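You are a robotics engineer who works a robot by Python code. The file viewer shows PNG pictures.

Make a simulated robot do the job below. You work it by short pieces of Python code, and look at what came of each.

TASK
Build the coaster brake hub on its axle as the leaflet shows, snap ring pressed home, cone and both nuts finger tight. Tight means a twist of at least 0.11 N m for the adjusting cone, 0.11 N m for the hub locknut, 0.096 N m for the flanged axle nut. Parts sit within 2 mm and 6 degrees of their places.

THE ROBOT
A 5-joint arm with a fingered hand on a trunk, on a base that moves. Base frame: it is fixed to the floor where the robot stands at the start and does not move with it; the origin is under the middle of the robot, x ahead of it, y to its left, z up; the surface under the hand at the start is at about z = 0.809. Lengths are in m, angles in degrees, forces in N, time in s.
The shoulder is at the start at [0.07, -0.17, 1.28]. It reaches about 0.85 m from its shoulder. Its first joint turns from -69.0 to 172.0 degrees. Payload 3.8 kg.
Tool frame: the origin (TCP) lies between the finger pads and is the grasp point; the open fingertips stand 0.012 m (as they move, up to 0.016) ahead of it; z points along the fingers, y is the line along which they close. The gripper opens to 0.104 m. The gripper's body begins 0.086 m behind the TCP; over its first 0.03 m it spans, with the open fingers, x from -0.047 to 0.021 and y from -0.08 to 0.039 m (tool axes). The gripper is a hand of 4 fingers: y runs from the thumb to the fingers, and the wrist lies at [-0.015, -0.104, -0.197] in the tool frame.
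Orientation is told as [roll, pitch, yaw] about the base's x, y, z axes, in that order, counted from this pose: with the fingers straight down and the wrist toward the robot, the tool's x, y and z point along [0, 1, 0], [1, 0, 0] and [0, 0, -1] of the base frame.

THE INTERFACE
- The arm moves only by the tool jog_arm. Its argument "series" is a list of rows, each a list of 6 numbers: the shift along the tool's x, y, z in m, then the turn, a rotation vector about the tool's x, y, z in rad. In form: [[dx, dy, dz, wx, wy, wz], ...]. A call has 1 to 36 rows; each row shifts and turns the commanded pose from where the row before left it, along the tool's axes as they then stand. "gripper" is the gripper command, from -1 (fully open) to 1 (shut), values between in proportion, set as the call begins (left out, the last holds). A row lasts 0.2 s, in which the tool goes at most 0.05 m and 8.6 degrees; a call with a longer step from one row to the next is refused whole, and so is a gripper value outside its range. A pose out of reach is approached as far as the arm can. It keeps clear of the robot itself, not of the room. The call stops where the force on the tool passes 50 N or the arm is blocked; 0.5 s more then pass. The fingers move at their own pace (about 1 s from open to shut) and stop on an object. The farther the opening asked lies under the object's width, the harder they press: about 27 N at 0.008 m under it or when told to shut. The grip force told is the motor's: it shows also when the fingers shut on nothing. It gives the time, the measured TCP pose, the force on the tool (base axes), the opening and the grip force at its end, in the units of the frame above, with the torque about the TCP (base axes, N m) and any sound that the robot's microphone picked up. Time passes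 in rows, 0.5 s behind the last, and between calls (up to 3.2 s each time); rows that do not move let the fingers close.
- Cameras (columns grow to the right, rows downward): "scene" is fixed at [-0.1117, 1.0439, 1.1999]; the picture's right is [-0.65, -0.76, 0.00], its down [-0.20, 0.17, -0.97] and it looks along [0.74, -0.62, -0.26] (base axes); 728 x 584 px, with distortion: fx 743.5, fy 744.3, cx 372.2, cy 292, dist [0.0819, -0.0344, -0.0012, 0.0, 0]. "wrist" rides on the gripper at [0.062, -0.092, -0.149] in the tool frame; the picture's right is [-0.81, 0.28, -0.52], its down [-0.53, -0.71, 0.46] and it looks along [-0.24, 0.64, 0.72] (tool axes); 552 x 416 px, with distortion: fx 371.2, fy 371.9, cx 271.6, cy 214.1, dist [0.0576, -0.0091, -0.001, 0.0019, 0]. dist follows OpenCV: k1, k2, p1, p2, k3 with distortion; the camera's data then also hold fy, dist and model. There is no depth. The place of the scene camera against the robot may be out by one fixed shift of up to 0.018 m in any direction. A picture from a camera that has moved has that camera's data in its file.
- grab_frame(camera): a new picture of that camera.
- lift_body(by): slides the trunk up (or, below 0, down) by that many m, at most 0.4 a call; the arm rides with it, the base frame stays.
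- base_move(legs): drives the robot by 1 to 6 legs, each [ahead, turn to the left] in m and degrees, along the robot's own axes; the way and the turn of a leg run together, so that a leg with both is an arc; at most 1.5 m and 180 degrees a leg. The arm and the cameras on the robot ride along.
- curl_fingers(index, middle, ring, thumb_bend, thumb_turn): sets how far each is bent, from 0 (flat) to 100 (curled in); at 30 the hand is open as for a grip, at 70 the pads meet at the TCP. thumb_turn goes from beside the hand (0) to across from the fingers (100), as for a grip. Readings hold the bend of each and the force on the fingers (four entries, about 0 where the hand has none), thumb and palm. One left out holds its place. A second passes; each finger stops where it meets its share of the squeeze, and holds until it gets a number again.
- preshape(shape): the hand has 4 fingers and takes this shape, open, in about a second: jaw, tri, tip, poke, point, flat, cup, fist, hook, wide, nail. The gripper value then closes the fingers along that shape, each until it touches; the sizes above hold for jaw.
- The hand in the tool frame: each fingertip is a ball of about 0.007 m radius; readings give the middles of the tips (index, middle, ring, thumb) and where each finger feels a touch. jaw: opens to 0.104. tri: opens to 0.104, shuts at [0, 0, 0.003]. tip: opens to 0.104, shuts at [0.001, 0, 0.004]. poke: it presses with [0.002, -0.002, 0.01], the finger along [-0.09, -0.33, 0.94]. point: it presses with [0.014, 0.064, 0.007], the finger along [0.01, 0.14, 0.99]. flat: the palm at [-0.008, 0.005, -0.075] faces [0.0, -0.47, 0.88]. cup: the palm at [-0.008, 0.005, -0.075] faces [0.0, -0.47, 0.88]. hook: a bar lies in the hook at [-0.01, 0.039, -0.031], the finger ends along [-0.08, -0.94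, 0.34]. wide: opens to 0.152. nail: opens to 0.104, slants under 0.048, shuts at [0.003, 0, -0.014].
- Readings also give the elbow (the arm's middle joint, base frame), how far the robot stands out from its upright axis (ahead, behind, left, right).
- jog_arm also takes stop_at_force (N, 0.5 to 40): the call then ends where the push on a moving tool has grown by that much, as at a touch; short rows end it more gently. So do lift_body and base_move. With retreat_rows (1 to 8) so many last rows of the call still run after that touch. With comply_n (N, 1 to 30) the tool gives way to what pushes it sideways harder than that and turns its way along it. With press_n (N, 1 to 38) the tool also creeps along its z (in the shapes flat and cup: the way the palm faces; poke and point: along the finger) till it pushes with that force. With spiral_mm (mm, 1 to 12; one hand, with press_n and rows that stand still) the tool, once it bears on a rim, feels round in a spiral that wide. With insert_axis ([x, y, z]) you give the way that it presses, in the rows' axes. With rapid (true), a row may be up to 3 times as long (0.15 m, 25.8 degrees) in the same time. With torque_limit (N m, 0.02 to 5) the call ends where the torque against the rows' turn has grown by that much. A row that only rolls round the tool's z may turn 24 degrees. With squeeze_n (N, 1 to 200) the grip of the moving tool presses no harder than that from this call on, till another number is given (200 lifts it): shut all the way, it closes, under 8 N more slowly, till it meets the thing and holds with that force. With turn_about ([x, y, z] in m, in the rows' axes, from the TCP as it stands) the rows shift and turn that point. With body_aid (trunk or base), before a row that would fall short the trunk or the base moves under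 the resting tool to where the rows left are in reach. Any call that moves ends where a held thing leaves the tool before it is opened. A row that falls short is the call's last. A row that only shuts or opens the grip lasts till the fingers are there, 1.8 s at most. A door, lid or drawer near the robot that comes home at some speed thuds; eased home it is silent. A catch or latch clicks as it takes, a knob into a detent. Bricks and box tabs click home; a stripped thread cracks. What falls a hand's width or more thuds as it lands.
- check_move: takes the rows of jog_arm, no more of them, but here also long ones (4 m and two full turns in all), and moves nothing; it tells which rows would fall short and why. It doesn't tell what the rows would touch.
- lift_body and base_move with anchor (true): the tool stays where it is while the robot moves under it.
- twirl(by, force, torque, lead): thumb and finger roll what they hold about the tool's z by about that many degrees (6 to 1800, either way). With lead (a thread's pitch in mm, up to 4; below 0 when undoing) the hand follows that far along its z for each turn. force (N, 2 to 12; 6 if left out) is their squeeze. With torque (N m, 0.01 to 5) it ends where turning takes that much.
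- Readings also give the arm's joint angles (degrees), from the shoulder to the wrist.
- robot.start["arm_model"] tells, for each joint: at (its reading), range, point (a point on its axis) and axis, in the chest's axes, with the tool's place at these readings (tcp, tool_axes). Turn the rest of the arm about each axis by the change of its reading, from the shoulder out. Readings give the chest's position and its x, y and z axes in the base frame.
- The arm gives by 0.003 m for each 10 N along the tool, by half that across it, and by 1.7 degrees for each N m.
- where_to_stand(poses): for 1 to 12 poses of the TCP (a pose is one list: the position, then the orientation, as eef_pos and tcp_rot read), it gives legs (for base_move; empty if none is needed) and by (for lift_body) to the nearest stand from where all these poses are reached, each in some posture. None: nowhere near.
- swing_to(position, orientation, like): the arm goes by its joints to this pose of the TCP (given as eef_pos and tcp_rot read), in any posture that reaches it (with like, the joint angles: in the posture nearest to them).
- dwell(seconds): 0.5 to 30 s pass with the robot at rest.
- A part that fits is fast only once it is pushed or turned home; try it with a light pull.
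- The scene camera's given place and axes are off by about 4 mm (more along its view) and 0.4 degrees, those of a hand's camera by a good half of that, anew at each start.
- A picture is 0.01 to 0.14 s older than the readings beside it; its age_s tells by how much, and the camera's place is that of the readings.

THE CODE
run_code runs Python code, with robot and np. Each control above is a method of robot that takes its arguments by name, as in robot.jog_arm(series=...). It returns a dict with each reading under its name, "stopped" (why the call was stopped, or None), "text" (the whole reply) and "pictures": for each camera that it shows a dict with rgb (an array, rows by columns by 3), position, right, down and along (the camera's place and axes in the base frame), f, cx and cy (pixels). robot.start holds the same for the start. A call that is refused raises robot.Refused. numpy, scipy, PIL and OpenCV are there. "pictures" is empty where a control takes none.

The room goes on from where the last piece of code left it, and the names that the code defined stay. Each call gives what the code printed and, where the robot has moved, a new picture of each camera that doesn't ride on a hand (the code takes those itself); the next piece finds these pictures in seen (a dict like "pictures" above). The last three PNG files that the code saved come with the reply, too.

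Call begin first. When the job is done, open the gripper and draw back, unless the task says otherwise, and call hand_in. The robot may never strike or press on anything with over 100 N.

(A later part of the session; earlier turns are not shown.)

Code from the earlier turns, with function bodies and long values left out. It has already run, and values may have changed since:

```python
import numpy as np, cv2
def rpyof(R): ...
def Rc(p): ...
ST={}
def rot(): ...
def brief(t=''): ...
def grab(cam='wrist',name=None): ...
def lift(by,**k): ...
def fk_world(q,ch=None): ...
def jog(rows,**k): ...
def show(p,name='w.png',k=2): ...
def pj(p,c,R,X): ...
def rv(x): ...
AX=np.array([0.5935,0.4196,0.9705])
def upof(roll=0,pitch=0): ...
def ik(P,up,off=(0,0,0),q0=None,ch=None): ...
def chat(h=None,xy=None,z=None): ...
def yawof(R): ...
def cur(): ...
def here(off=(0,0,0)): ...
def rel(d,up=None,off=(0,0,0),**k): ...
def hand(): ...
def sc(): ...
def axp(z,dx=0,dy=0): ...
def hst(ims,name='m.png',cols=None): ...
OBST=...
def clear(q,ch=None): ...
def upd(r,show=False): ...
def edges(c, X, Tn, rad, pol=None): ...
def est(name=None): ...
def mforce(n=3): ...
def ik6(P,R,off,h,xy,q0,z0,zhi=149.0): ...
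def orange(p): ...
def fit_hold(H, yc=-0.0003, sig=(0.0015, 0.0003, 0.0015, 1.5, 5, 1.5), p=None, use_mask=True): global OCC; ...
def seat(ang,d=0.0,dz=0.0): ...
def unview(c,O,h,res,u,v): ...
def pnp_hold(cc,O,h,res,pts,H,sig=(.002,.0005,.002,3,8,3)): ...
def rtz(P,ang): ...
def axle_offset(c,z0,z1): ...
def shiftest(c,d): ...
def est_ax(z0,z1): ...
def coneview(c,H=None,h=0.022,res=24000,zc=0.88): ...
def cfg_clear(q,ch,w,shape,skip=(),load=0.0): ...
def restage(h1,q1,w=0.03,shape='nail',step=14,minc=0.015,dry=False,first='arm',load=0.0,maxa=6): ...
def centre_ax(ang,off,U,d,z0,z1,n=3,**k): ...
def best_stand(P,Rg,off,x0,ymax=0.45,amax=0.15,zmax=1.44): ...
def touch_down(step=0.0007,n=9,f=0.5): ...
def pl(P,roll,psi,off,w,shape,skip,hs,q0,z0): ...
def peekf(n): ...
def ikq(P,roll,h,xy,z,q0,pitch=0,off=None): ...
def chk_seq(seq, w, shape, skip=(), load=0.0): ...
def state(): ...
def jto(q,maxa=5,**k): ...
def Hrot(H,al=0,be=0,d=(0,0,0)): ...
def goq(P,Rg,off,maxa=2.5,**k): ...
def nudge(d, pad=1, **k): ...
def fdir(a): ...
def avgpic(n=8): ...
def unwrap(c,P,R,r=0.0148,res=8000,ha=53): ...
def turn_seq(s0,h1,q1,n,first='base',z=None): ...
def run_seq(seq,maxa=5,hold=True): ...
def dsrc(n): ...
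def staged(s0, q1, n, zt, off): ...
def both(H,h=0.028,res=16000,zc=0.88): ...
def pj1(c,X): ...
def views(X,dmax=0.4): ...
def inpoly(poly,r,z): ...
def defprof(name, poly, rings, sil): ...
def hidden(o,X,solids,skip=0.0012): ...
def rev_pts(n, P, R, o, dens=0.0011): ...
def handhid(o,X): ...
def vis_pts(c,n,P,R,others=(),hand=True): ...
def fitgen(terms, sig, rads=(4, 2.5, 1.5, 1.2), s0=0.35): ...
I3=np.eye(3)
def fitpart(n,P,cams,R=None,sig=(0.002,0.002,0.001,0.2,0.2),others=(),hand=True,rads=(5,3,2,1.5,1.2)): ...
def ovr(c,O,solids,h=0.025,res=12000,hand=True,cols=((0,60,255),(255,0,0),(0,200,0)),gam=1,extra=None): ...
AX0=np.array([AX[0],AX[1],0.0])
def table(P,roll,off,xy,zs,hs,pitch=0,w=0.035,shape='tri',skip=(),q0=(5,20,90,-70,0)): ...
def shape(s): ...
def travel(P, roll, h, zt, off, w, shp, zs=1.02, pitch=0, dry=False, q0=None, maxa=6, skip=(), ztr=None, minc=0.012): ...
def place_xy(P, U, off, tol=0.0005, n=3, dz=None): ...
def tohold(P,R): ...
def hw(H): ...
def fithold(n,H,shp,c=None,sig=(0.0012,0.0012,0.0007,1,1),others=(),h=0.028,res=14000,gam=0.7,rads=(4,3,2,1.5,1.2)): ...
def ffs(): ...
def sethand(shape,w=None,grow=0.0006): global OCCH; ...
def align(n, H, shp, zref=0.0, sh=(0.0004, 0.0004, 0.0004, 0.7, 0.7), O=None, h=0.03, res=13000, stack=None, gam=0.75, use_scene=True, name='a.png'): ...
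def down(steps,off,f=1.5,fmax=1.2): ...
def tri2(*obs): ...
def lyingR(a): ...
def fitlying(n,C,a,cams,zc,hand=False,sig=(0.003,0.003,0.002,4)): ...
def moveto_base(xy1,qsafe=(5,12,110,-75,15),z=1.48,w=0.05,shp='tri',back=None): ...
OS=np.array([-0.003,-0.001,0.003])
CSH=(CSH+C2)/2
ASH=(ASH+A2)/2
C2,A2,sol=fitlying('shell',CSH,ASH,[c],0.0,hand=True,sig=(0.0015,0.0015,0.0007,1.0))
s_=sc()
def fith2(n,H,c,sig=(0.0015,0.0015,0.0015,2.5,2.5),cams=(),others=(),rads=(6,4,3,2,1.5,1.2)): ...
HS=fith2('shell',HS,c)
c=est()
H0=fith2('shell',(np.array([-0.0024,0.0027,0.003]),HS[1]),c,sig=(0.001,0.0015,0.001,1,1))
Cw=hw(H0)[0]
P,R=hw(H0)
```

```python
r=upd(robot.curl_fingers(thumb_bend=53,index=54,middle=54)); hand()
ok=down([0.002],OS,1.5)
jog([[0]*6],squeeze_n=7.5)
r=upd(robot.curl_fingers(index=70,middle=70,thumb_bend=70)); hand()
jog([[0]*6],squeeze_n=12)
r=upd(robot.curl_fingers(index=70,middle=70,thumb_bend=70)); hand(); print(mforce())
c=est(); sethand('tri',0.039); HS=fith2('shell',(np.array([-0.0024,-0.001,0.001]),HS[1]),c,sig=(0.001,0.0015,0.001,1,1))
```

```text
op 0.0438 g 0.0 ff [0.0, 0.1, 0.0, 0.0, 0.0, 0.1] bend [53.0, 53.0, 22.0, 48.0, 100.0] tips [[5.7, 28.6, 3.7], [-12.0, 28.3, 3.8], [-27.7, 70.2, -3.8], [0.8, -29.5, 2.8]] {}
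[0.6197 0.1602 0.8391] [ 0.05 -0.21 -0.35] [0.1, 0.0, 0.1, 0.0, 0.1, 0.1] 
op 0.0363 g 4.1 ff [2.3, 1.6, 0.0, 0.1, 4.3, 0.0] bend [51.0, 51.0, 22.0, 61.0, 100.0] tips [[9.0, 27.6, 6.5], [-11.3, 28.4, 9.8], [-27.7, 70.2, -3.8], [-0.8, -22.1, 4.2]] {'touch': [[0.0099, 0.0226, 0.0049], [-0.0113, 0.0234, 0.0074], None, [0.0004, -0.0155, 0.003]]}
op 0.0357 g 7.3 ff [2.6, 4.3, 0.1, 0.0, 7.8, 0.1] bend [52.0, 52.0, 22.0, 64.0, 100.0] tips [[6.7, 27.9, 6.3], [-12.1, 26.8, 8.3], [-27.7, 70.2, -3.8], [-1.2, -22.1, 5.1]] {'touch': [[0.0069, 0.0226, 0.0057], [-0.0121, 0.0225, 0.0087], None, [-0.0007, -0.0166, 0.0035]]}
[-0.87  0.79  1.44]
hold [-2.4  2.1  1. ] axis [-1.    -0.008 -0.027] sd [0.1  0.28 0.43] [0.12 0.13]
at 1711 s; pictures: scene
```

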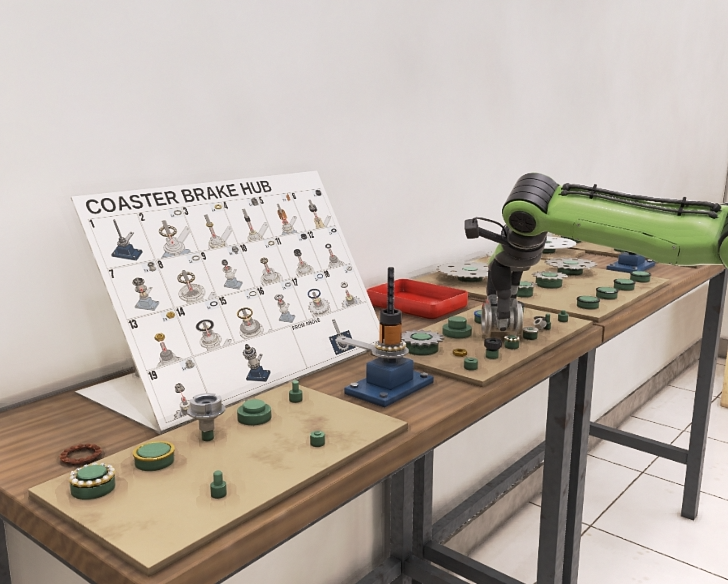

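```python
lift(0.005); print(ffs(),mforce())
for i in range(3):
    upd(robot.dwell(seconds=3)); print(ffs(),ST['mean force'])
    c=est(); sethand('tri',0.039); HS=fith2('shell',HS,c,sig=(0.001,0.001,0.001,1,1))
hand()
P,R=hw(HS); s_=sc(); hst([ovr(x,P,[('shell',P,R)],0.05,8000) for x in (c,s_)],'a.png')
```

```text
(0.0356, [3.2, 4.6, 0.0, 0.0, 7.7, 0.0], [[6.6, 23.3, 6.2], [-12.1, 22.7, 8.0], None, [-0.9, -17.1, 3.8]]) [ 0.35  0.19 -3.29]
(0.0356, [3.3, 4.5, 0.0, 0.1, 7.5, 0.0], [[6.5, 22.4, 5.7], [-11.5, 23.0, 7.8], None, [-0.7, -17.3, 4.1]]) [0.14, 0.0, -2.87]
hold [-2.4  2.6  1.6] axis [-1.    -0.01  -0.005] sd [0.1  0.27 0.4 ] [0.14 0.13]
(0.0356, [3.2, 4.5, 0.1, 0.0, 7.5, 0.0], [[6.8, 23.2, 6.3], [-12.4, 21.9, 7.7], None, [-0.7, -17.2, 3.8]]) [0.07, 0.04, -2.7]
hold [-2.5  2.9  2. ] axis [-1.    -0.008 -0.003] sd [0.09 0.24 0.37] [0.14 0.13]
(0.0356, [3.2, 4.4, 0.1, 0.0, 7.5, 0.1], [[6.8, 23.4, 6.3], [-12.5, 23.7, 7.5], None, [-1.3, -16.1, 4.6]]) [-0.02, 0.13, -3.02]
hold [-2.5  3.   2.3] axis [-1.    -0.008 -0.002] sd [0.1  0.24 0.37] [0.14 0.13]
op 0.0356 g 7.8 ff [3.2, 4.4, 0.1, 0.0, 7.5, 0.1] bend [52.0, 52.0, 22.0, 64.0, 100.0] tips [[6.7, 27.9, 6.3], [-12.0, 27.5, 8.3], [-27.7, 70.2, -3.8], [-1.2, -22.1, 5.1]] {'touch': [[0.0068, 0.0234, 0.0063], [-0.0125, 0.0237, 0.0075], None, [-0.0013, -0.0161, 0.0046]]}
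at 1721 s; pictures: scene, a.png
```

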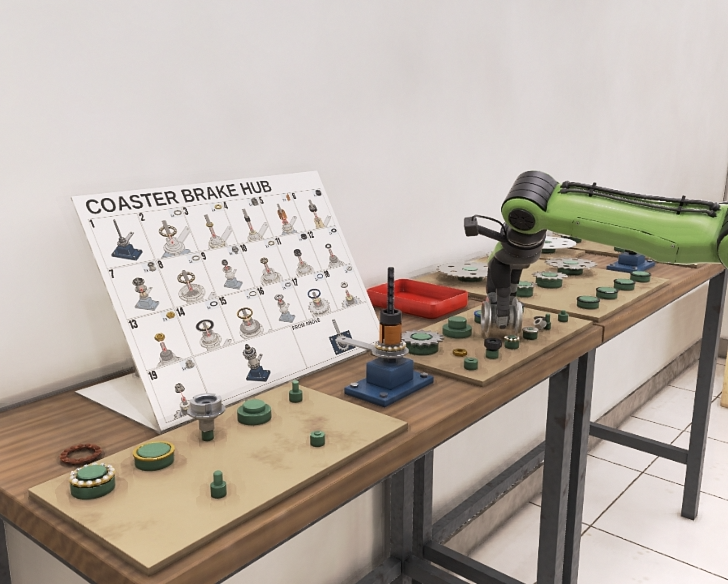

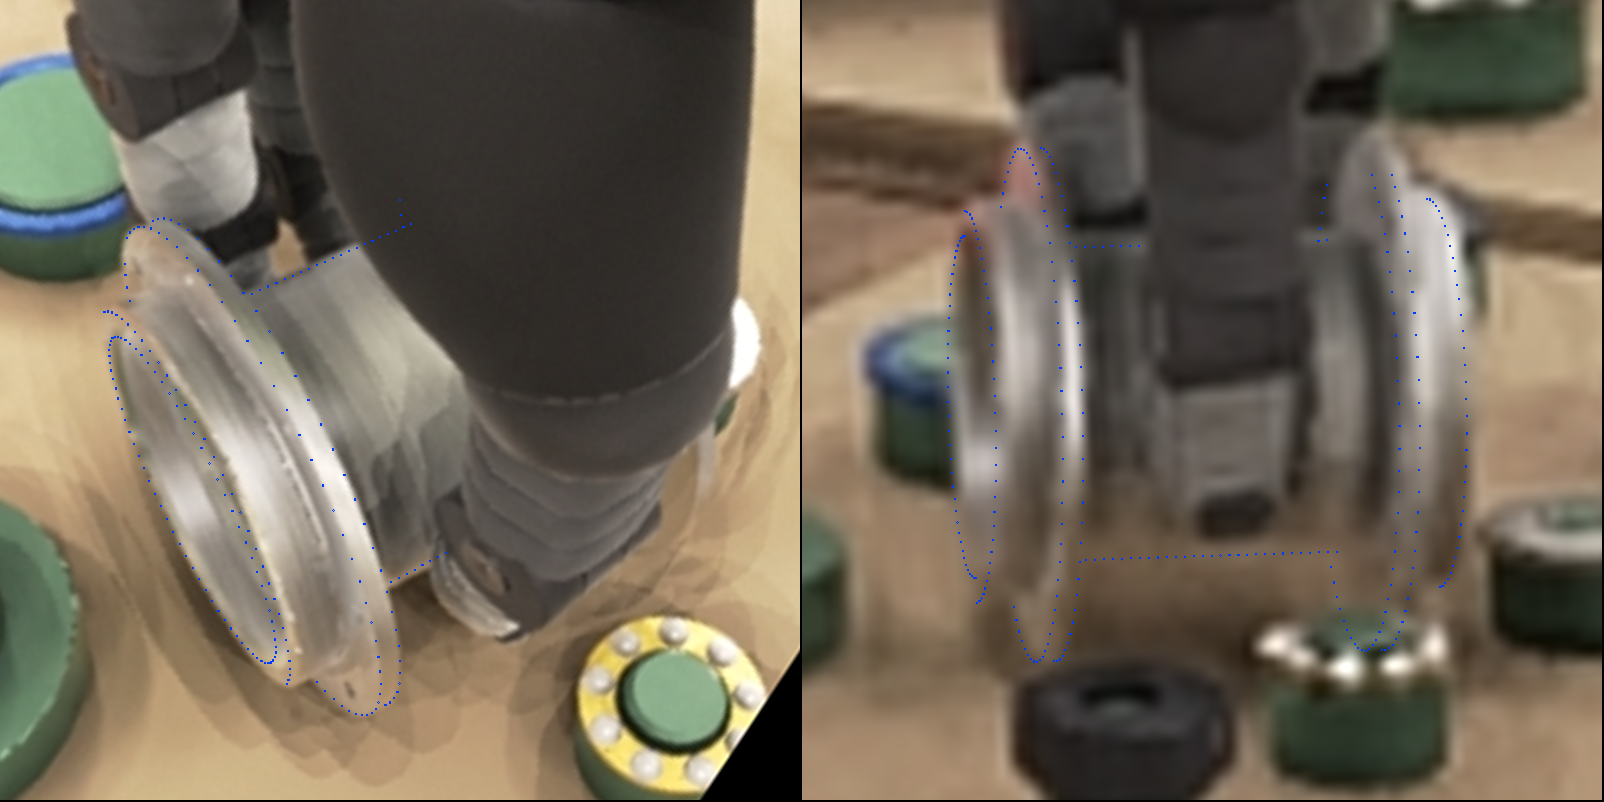

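```python
jog([[0]*6],squeeze_n=16)
r=upd(robot.curl_fingers(index=72,middle=72,thumb_bend=75)); hand()
def creep(t=6,box=(195,235,255,330)):
    a=grab('wrist')['rgb']; upd(robot.dwell(seconds=t)); b=grab('wrist')['rgb']
    x0,y0,x1,y1=box
    A=cv2.cvtColor(a,cv2.COLOR_RGB2GRAY).astype(np.float32); B=cv2.cvtColor(b,cv2.COLOR_RGB2GRAY).astype(np.float32)
    return a,b
c0=est(); sethand('tri',0.039); Ha=fith2('shell',HS,c0,sig=(0.002,0.003,0.003,2,2))
upd(robot.dwell(seconds=8)); print(ffs(),ST['mean force'])
c1=est(); sethand('tri',0.039); Hb=fith2('shell',HS,c1,sig=(0.002,0.003,0.003,2,2))
d=np.abs(c0['rgb'].astype(int)-c1['rgb']).clip(0,60)*4
hst([cv2.resize(x[170:370,150:400].astype(np.uint8),None,fx=3,fy=3) for x in (c1['rgb'],d)],'a.png')
```

```text
op 0.0348 g 11.4 ff [5.7, 6.0, 0.1, 0.0, 11.4, 0.0] bend [51.0, 52.0, 22.0, 65.0, 100.0] tips [[6.7, 27.9, 6.3], [-11.7, 28.6, 8.8], [-27.7, 70.2, -3.8], [-0.5, -21.8, 5.1]] {'touch': [[0.0075, 0.0227, 0.0054], [-0.0126, 0.0232, 0.0077], None, [-0.0009, -0.0163, 0.0036]]}
hold [-2.9  3.4  3.2] axis [-1.    -0.02  -0.008] sd [0.11 0.28 0.44] [0.13 0.13]
(0.0348, [5.7, 6.0, 0.0, 0.0, 11.5, 0.0], [[7.2, 23.2, 6.7], [-11.7, 23.5, 8.8], None, [-0.9, -16.2, 4.5]]) [-0.03, 0.03, -2.98]
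hold [-2.9  3.4  3.2] axis [-1.    -0.02  -0.008] sd [0.11 0.27 0.43] [0.13 0.13]
at 1731 s; pictures: scene, a.png
```

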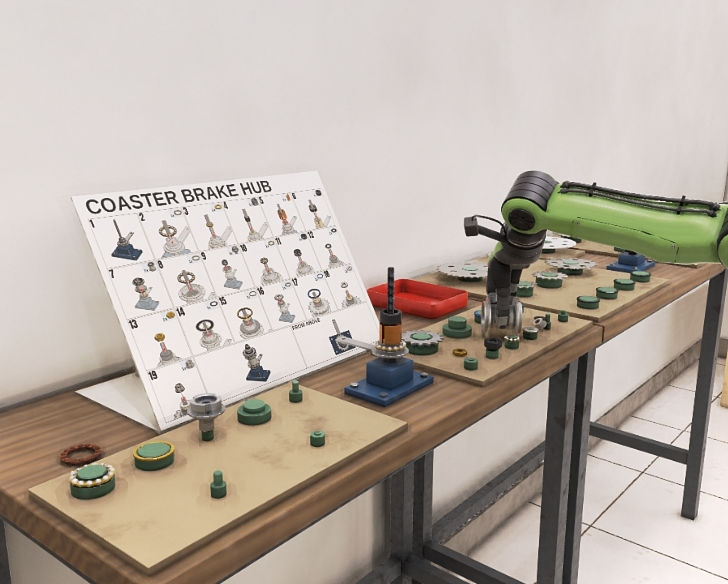

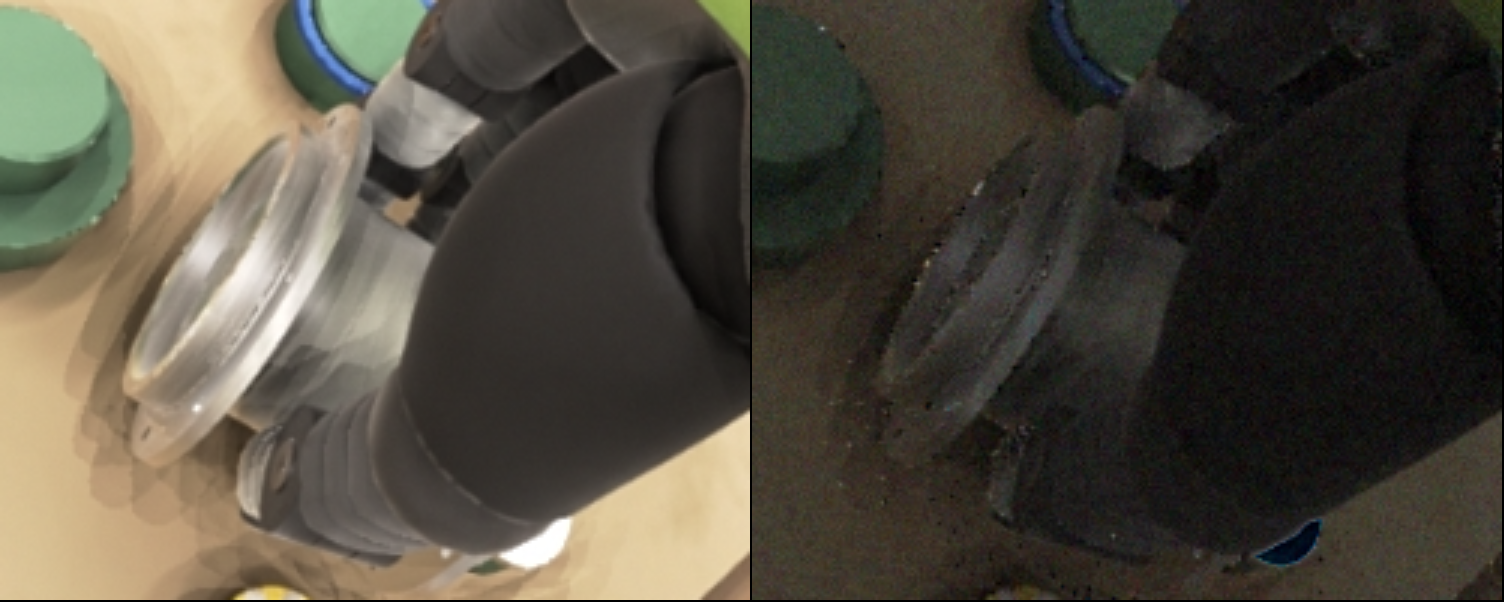

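```python
HS=Hb; OS=HS[0]; US=HS[1][:,2]
OBST.pop('shell',None)
h,xy,z,q=state(); print(h,xy,z)
seq=[(h,xy,z,q),(h,xy,z+0.07,q)]; z+=0.07
for P_,roll,z1 in [((0.61,0.19,0.92),-10,1.33),((0.595,0.24,0.925),-25,1.27),((0.585,0.27,0.93),-40,1.20),((0.58,0.29,0.935),-55,1.12),((0.58,0.30,0.94),-70,1.04),((0.58,0.30,0.945),-82,0.98),((0.58,0.305,0.95),-89.5,0.95)]:
    q1,e,R_=ik(np.array(P_),upof(roll),OS,q,chat(h,xy,z1)); print(np.round(q1),round(e,4),round(yawof(R_)))
    seq+=[(h,xy,z,q1),(h,xy,z1,q1)]; q,z=q1,z1
for a,b in zip(seq[:-1],seq[1:]): print(np.round(fk_world(b[3],chat(*b[:3]))[0],3),chk_seq([a,b],0.04,'tri')[0][:3])
for hh in (42,45,48):
  for zt in (0.87,0.90):
    q1,e,R_=ik(axp(0.888),US,OS,q,chat(hh,xy,zt)); print(hh,zt,np.round(q1),round(e,4),np.round(rpyof(R_)),clear(q1,chat(hh,xy,zt)))
```

```text
33.96497582950379 [-0.1117  0.3101] 1.267
[ 22.  34.  79. -82.  40.] 0.0 -17
[ 21.  31.  95. -86.   7.] 0.0 15
[ 21.  31. 109. -88. -17.] 0.0 37
[ 23.  31. 120. -88. -35.] 0.0 52
[ 27.  33. 126. -86. -48.] 0.0 60
[ 30.  35. 129. -82. -55.] 0.0 63
[ 31.  36. 130. -77. -59.] 0.0 66
[0.624 0.161 0.917] (0.0088, (8.8, 'thumb0', 'scage'), (0.096, 'wrist-table'))
[0.608 0.194 0.93 ] (0.077, (77.0, 'thumb0', 'scage'), (0.153, 'cam-axle'))
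[0.608 0.194 0.923] (0.0792, (79.2, 'index0', 'speg'), (0.125, 'cam-axle'))
[0.591 0.243 0.987] (0.0792, (79.2, 'index0', 'speg'), (0.125, 'cam-axle'))
[0.591 0.243 0.927] (0.0809, (80.9, 'thumb0', 'acone'), (0.136, 'cam-axle'))
[0.58  0.271 1.001] (0.0809, (80.9, 'thumb0', 'acone'), (0.136, 'cam-axle'))
[0.58  0.271 0.931] (0.0641, (64.1, 'palm', 'axle'), (0.127, 'wrist-axle'))
[0.575 0.29  1.014] (0.0641, (64.1, 'palm', 'axle'), (0.127, 'wrist-axle'))
[0.575 0.29  0.934] (0.0581, (58.1, 'palm', 'axle'), (0.13, 'wrist-axle'))
[0.575 0.299 1.018] (0.0581, (58.1, 'palm', 'axle'), (0.13, 'wrist-axle'))
[0.575 0.299 0.938] (0.0555, (55.5, 'index2', 'shoes'), (0.117, 'cam-table'))
[0.575 0.299 1.003] (0.0555, (55.5, 'index2', 'shoes'), (0.117, 'cam-table'))
[0.575 0.299 0.943] (0.0565, (56.5, 'index2', 'shoes'), (0.098, 'cam-table'))
[0.576 0.303 0.977] (0.0565, (56.5, 'index2', 'shoes'), (0.098, 'cam-table'))
[0.576 0.303 0.947] (0.0538, (53.8, 'index2', 'shoes'), (0.085, 'cam-table'))
42 0.87 [ 38.  32. 124. -77. -66.] 0.0 [-90.   1.  74.] (0.029, 'wrist-table')
42 0.9 [ 32.  33. 124. -72. -63.] 0.0 [-90.   1.  75.] (0.029, 'wrist-table')
45 0.87 [ 36.  38. 125. -79. -60.] 0.0 [-90.   1.  73.] (0.029, 'wrist-table')
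45 0.9 [ 29.  41. 126. -73. -56.] 0.0 [-90.   1.  74.] (0.029, 'wrist-table')
48 0.87 [ 33.  46. 126. -80. -54.] 0.0 [-90.   1.  71.] (0.029, 'wrist-table')
48 0.9 [ 25.  50. 127. -75. -47.] 0.0 [-90.   1.  73.] (0.029, 'wrist-table')
at 1731 s; pictures: none, as the robot has not moved
```

```python
def holding(minf=4): 
    ff=ST['finger forces']; return ff[4]>minf and ff[0]+ff[1]>minf
for i,s in enumerate(seq[1:]):
    ok=run_seq([s],maxa=3.5,hold=False)
    if i%2==0: print(i,np.round(rpyof(rot())),ffs())
    if not ok or not holding(): print('halt',i); break
brief(); print(mforce())
c=est(); s_=sc(); sethand('tri',0.039); HS=fith2('shell',HS,c,sig=(0.003,0.002,0.002,2,2))
P,R=hw(HS); hst([ovr(x,P,[('shell',P,R)],0.05,8000) for x in (c,s_)],'a.png')
```

```text
0 [  1.   0. -41.] (0.0348, [5.7, 6.0, 0.1, 0.0, 11.4, 0.0], [[7.0, 22.8, 5.8], [-11.6, 22.5, 8.2], None, [-0.6, -16.3, 3.9]])
2 [-10.   0. -17.] (0.0348, [5.6, 6.0, 0.0, 0.0, 11.4, 0.1], [[6.9, 22.6, 5.5], [-12.4, 23.2, 7.6], None, [0.4, -16.4, 4.2]])
4 [-25.  -0.  15.] (0.0348, [5.7, 5.9, 0.1, 0.0, 11.4, 0.1], [[5.9, 23.5, 6.9], [-12.2, 22.6, 7.8], None, [0.6, -16.0, 3.6]])
6 [-40.  -0.  38.] (0.0348, [5.8, 5.7, 0.0, 0.1, 11.3, 0.0], [[6.8, 23.4, 6.0], [-12.3, 22.0, 7.8], None, [-0.2, -15.5, 4.5]])
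8 [-55.   0.  51.] (0.0348, [5.9, 5.7, 0.0, 0.0, 11.4, 0.1], [[7.6, 23.1, 5.9], [-11.5, 22.5, 8.5], None, [0.4, -16.4, 3.9]])
10 [-70.   0.  60.] (0.0348, [5.8, 5.6, 0.1, 0.1, 11.3, 0.1], [[7.1, 23.6, 6.1], [-11.9, 22.1, 8.8], None, [0.4, -15.6, 5.0]])
12 [-82.  -0.  63.] (0.0348, [5.8, 5.7, 0.1, 0.0, 11.4, 0.0], [[6.7, 23.3, 5.7], [-11.4, 22.5, 7.9], None, [1.2, -15.8, 5.9]])
14 [-90.   0.  66.] (0.0348, [5.9, 5.6, 0.0, 0.0, 11.4, 0.0], [[7.1, 22.9, 6.2], [-12.5, 21.7, 7.0], None, [-0.1, -15.7, 5.7]])
 t 1754.5 p [0.5749, 0.3023, 0.9474] rpy [-89.6, 0.0, 65.7] F [-0.1, -1.1, -3.4] T [-0.01, 0.02, 0.01] op 0.0348 g 11.3 q [31.3, 36.5, 130.0, -77.6, -59.2] base [-0.112, 0.31, 34.1] cz 0.9489
[-0.11  0.16 -2.63]
hold [-2.3  3.4  1.4] axis [-1.    -0.016 -0.017] sd [0.11 0.3  0.42] [0.16 0.15]
at 1755 s; pictures: scene, a.png
```

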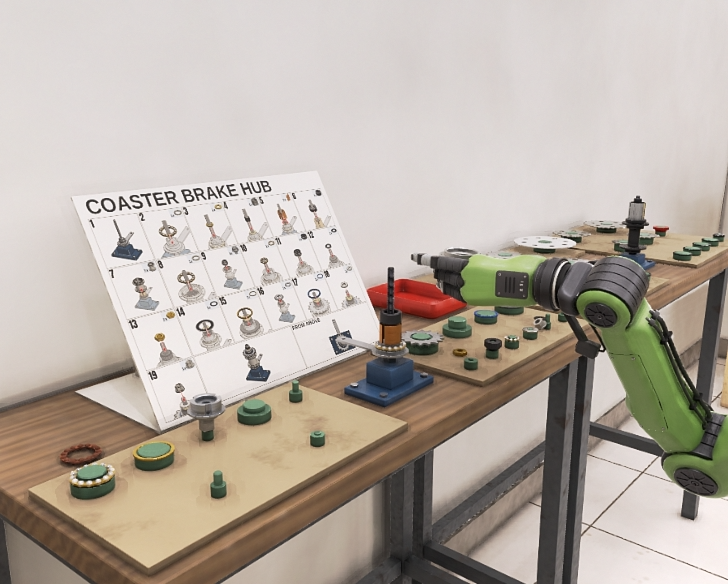

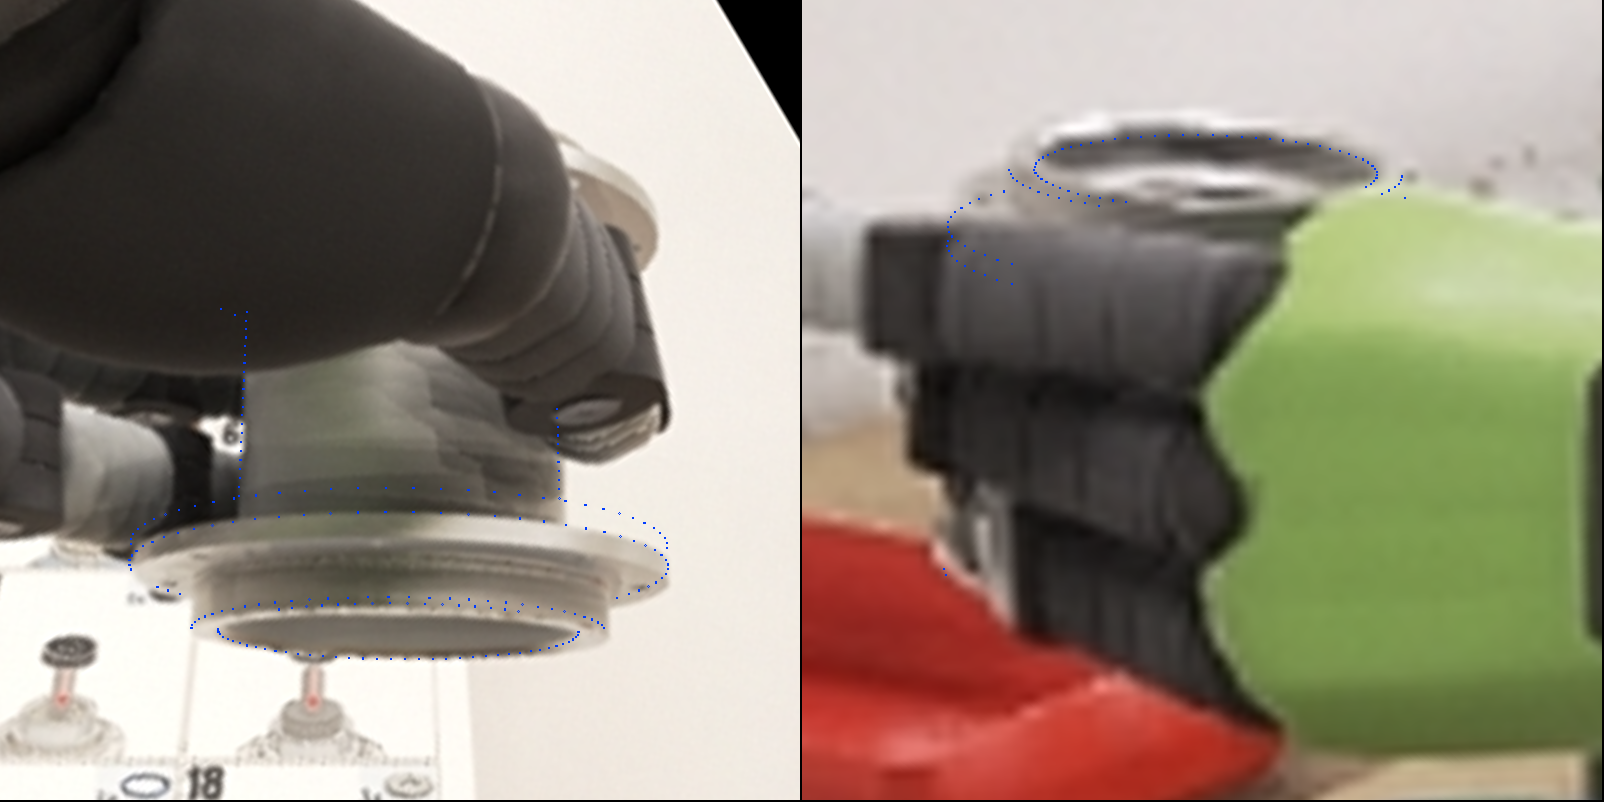

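```python
def score(c,n,P,R,others=()):
    X,T=vis_pts(c,n,P,R,others,True); Xw=X@R.T+P
    nn,e,w=edges(c,Xw,(T@R.T+P,Xw+[1e-4,2e-4,3e-4]),1.5); d=((pj(c,np.array(c['position']),Rc(c),Xw)-e)*nn).sum(1)
    return float((w*np.exp(-d*d/0.25)).sum()/len(X))
import io,contextlib
def multi(n,H,c,starts,sig,others=(),rads=(3,2,1.5,1.2)):
    out=[]
    for d,a in starts:
        H0=(H[0]+np.array(d)*1e-3,H[1]@rv(np.radians(np.r_[a,0])))
        with contextlib.redirect_stdout(io.StringIO()): H2=fith2(n,H0,c,sig,others=others,rads=rads)
        out.append((score(c,n,*hw(H2),others),H2))
    out.sort(key=lambda t:-t[0])
    for s,H2 in out[:4]: print(round(s,3),np.round(H2[0]*1e3,1),np.round(H2[1][:,2],3))
    return out[0][1]
HS=multi('shell',HS,c,[((dx,0,0),(a,b)) for dx in (0,1.5) for a in (-3,0,3) for b in (-4,0,4)],(0.002,0.0015,0.0015,2,2))
P,R=hw(HS); print(np.degrees(R[:2,2])); hst([ovr(x,P,[('shell',P,R)],0.045,10000) for x in (c,s_)],'a.png')
```

```text
0.479 [-1.6  3.2  2. ] [-0.997 -0.054 -0.052]
0.478 [-1.5  3.1  1.8] [-0.997 -0.055 -0.052]
0.477 [-1.5  3.2  2. ] [-0.997 -0.055 -0.051]
0.477 [-1.4  2.7  1.1] [-0.997 -0.059 -0.05 ]
[-3.5455 -1.6838]
at 1755 s; pictures: a.png
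```

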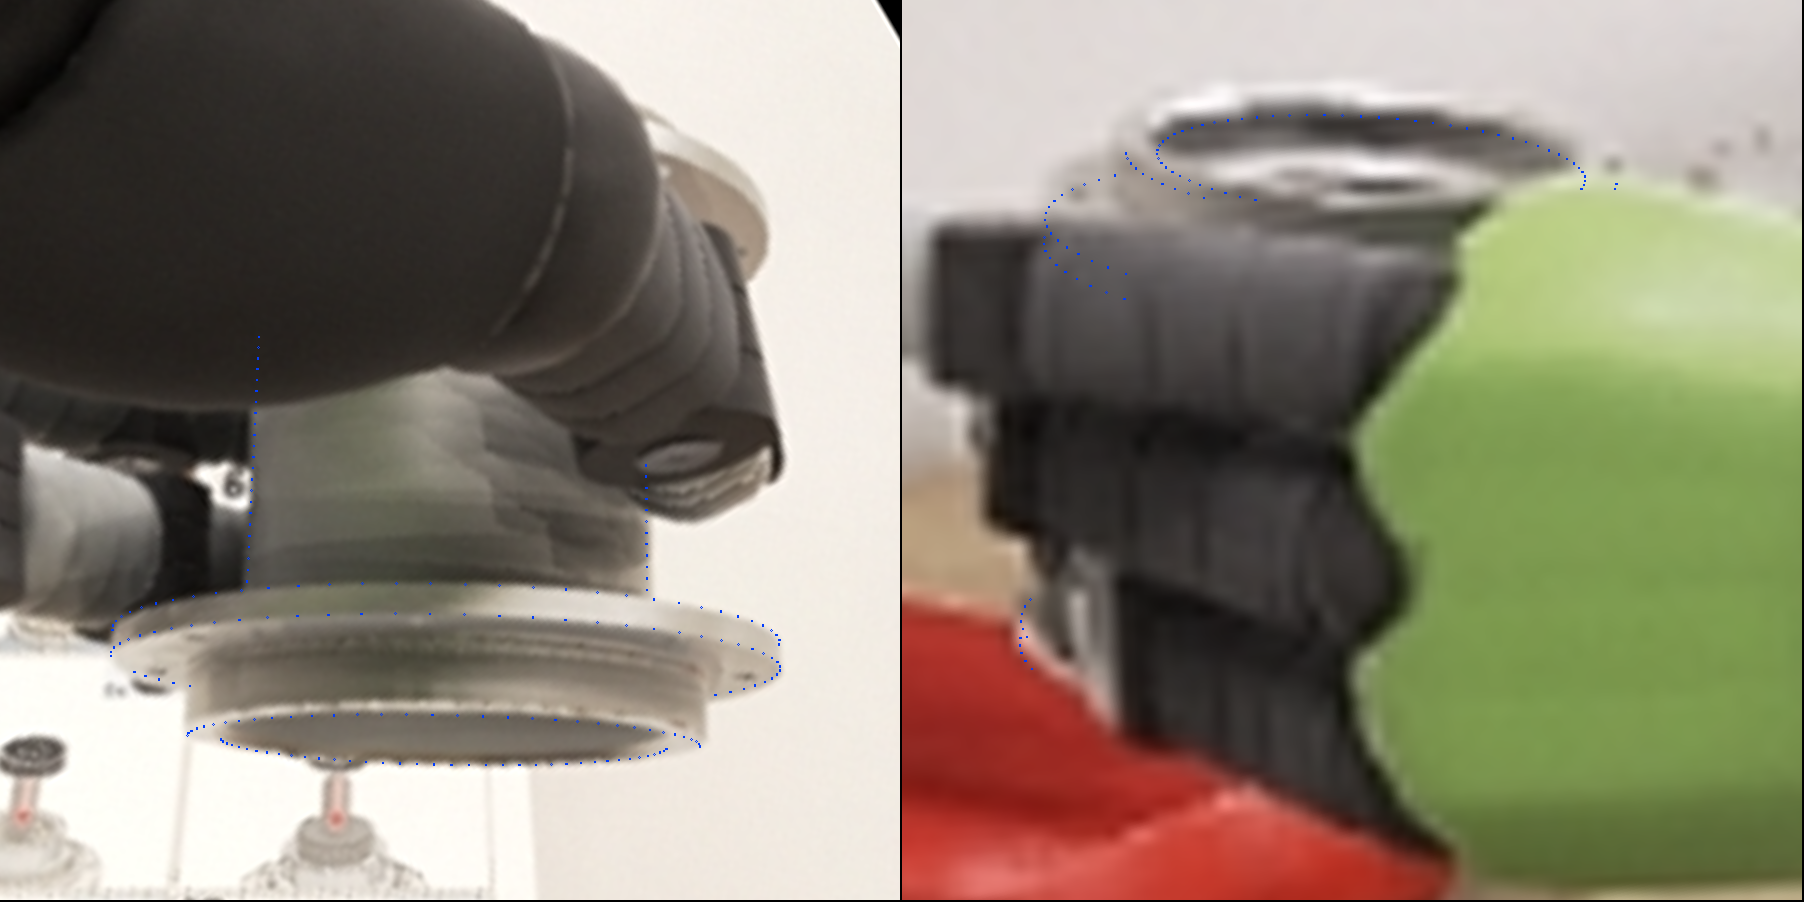

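```python
OS=HS[0]; US=HS[1][:,2]
h,xy,z,q=state()
qf,e,R_=ik(axp(0.888),US,OS,q,chat(44,xy,0.905)); print(np.round(qf),e,np.round(rpyof(R_),1),clear(qf,chat(44,xy,0.905)))
zt=0.905+(1.012-0.888)
seq=[(h,xy,z,q),(h,xy,zt+0.01,q),(h,xy,zt+0.01,qf),(44,xy,zt+0.01,qf)]
for s in seq: p_,R_=fk_world(s[3],chat(*s[:3])); print(np.round(p_+R_@OS,3))
print(chk_seq(seq,0.04,'tri'))
ok=run_seq(seq[1:],maxa=3,hold=False); print(ok,ffs()); brief()
c=est(); sethand('tri',0.039); print(c['n'],here(OS))
HS=multi('shell',HS,c,[((0,0,0),(a,b)) for a in (-1.5,1.5) for b in (-1.5,1.5)],(0.001,0.001,0.001,1.5,1.5))
P,R=hw(HS); print(P,np.degrees(R[:2,2])); show(c,'w.png',2)
```

```text
[ 33.  36. 124. -78. -61.] 1.0833176207179121e-11 [-87.    3.1  73.1] (0.036, 'wrist-table')
[0.577 0.305 0.948]
[0.577 0.305 1.038]
[0.602 0.295 1.022]
[0.593 0.42  1.022]
((0.0284, (28.4, 'index2', 'axle'), (0.118, 'wrist-axle'), [0.596, 0.368, 1.021]), np.float64(0.946))
True (0.0349, [5.9, 5.7, 0.0, 0.0, 11.4, 0.0], [[6.7, 23.4, 6.2], [-12.2, 21.4, 7.1], None, [1.0, -16.0, 5.0]])
 t 1759.5 p [0.5911, 0.4199, 1.0224] rpy [-87.0, 2.8, 73.2] F [-1.3, 0.5, -3.6] T [-0.03, 0.03, 0.02] op 0.0349 g 11.9 q [32.9, 36.1, 124.2, -77.7, -60.8] base [-0.1133, 0.3084, 44.1] cz 1.04
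107 [0.5953 0.422  1.0247]
0.428 [-1.5  3.4  1.8] [-0.997 -0.049 -0.057]
0.422 [-1.5  3.3  1.7] [-0.997 -0.051 -0.057]
0.421 [-1.5  3.3  1.8] [-0.997 -0.051 -0.057]
0.326 [-1.8  3.1  1.1] [-0.999 -0.038 -0.031]
[0.5951 0.4222 1.0246] [-0.2312  0.1029]
at 1759 s; pictures: scene, w.png
```

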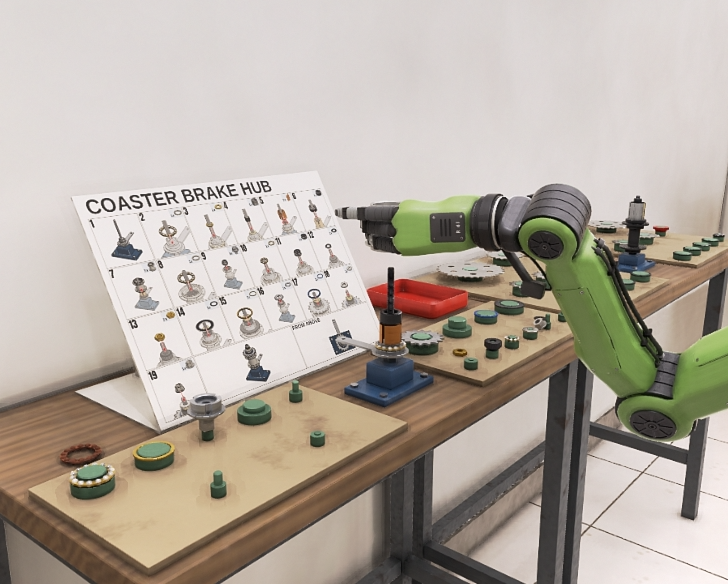

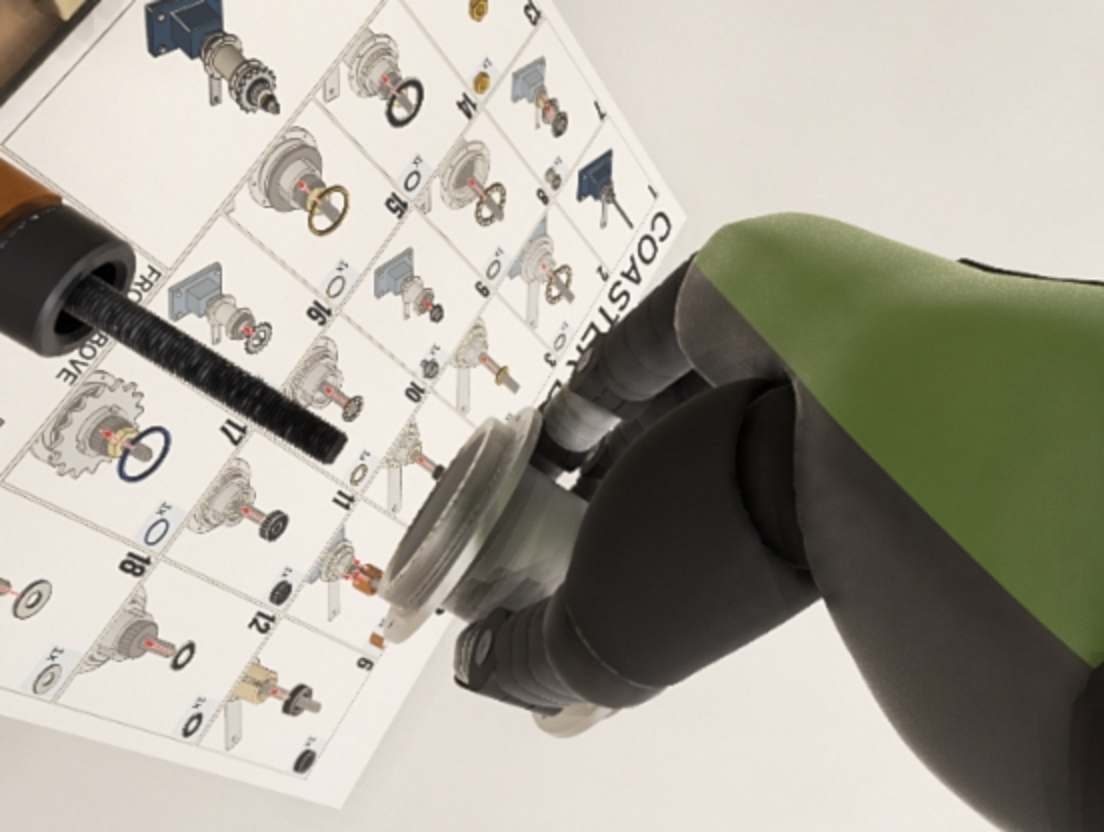

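```python
HS=(HS[0]+np.array([0,0.0004,0.0007]),HS[1]); OS=HS[0]; US=HS[1][:,2]
c=place_xy(AX,US,OS,tol=0.0005); print(here(OS))
lift(0.975-here(OS)[2],stop_at_force=3); print(mforce()); est()
lift(0.9445-here(OS)[2],stop_at_force=3); print(mforce(),ffs())
STACK=[('axle',AX0,I3),('shoes',AX0,I3),('clutch',axp(0.9108),I3)]
e=align('shell',HS,'tri',-0.022,sh=(0.0008,0.0008,0.0005,0.7,0.7),O=axp(0.93),h=0.055,res=8500,gam=1)
```

```text
[0.5925 0.4197 1.0226]
[-0.16 -0.07 -3.19]
[-0.21 -0.01 -2.85] (0.0349, [5.9, 5.8, 0.0, 0.1, 11.5, 0.1], [[8.1, 22.2, 5.7], [-12.1, 21.9, 6.9], None, [1.1, -15.9, 4.8]])
n 11 off [-0.87 -0.  ] z 0.9218 dhold [-0.3  0.   0.1] cam [-1.  -0.4 -1. ] axis [-0.2 -0.5]
at 1770 s; pictures: scene, a.png
```

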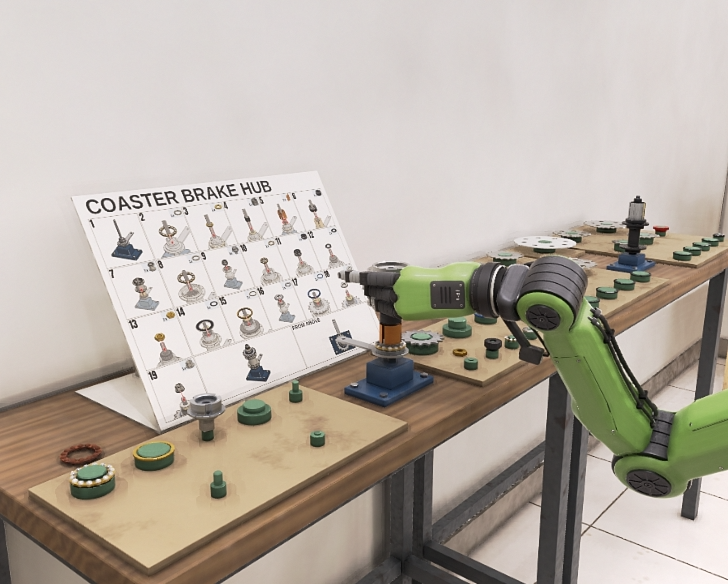

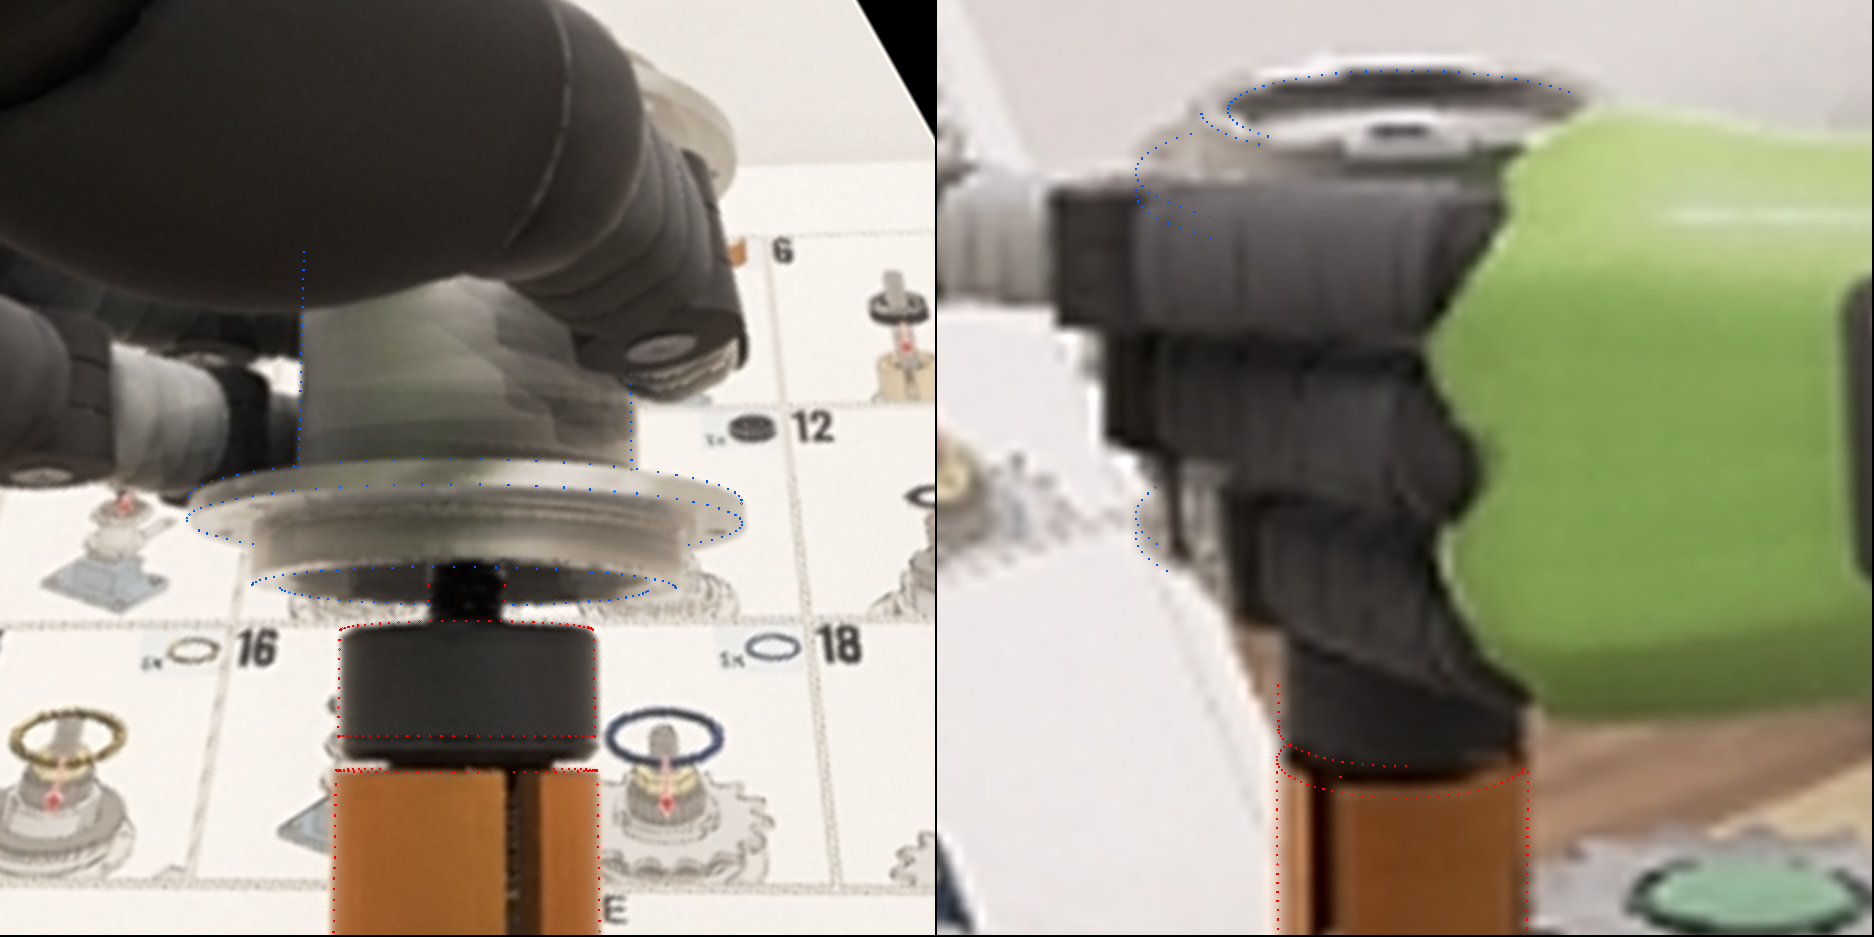

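```python
rel([0.0007,0.0001,0],US,OS,pad=1,chk=False)
WS=np.array([0,0,-2.9])
def down2(steps,off,W,f=2.0,fmax=1.5,smax=2.0):
    for d in steps:
        lift(-d,stop_at_force=f); st=ST['stopped']; F=mforce()-W
        print(np.round(here(off),4),np.round(F,2),ST['finger forces'],st or '')
        if st or F[2]>fmax or np.hypot(F[0],F[1])>smax: return False
    return True
ok=down2([0.007,0.003,0.002,0.003,0.005,0.005],OS,WS)
e=align('shell',HS,'tri',-0.022,sh=(0.0008,0.0008,0.0005,0.7,0.7),O=axp(0.905),h=0.055,res=8500,gam=1)
```

```text
[0.5942 0.4202 0.9356] [-0.06  0.05  0.1 ] [5.9, 5.6, 0.0, 0.0, 11.5, 0.0] 
[0.594  0.4202 0.9325] [ 0.22 -0.11 -0.1 ] [5.9, 5.7, 0.1, 0.0, 11.6, 0.0] 
[0.5944 0.4203 0.931 ] [0.13 0.11 0.19] [5.9, 5.6, 0.1, 0.0, 11.6, 0.1] 
[0.5936 0.4199 0.9265] [0.28 0.28 0.08] [5.9, 5.8, 0.0, 0.0, 11.5, 0.0] 
[0.5938 0.4196 0.922 ] [ 0.18 -0.04 -0.04] [5.9, 5.7, 0.1, 0.1, 11.5, 0.1] 
[0.5941 0.4209 0.9177] [-0.17  0.19  0.03] [6.0, 5.7, 0.0, 0.1, 11.5, 0.0] 
n 31 off [-0.78 -0.12] z 0.8967 dhold [-1.1 -0.2 -0.4] cam [-0.1 -0.4 -0.4] axis [0.7 0.1]
at 1780 s; pictures: scene, a.png
```

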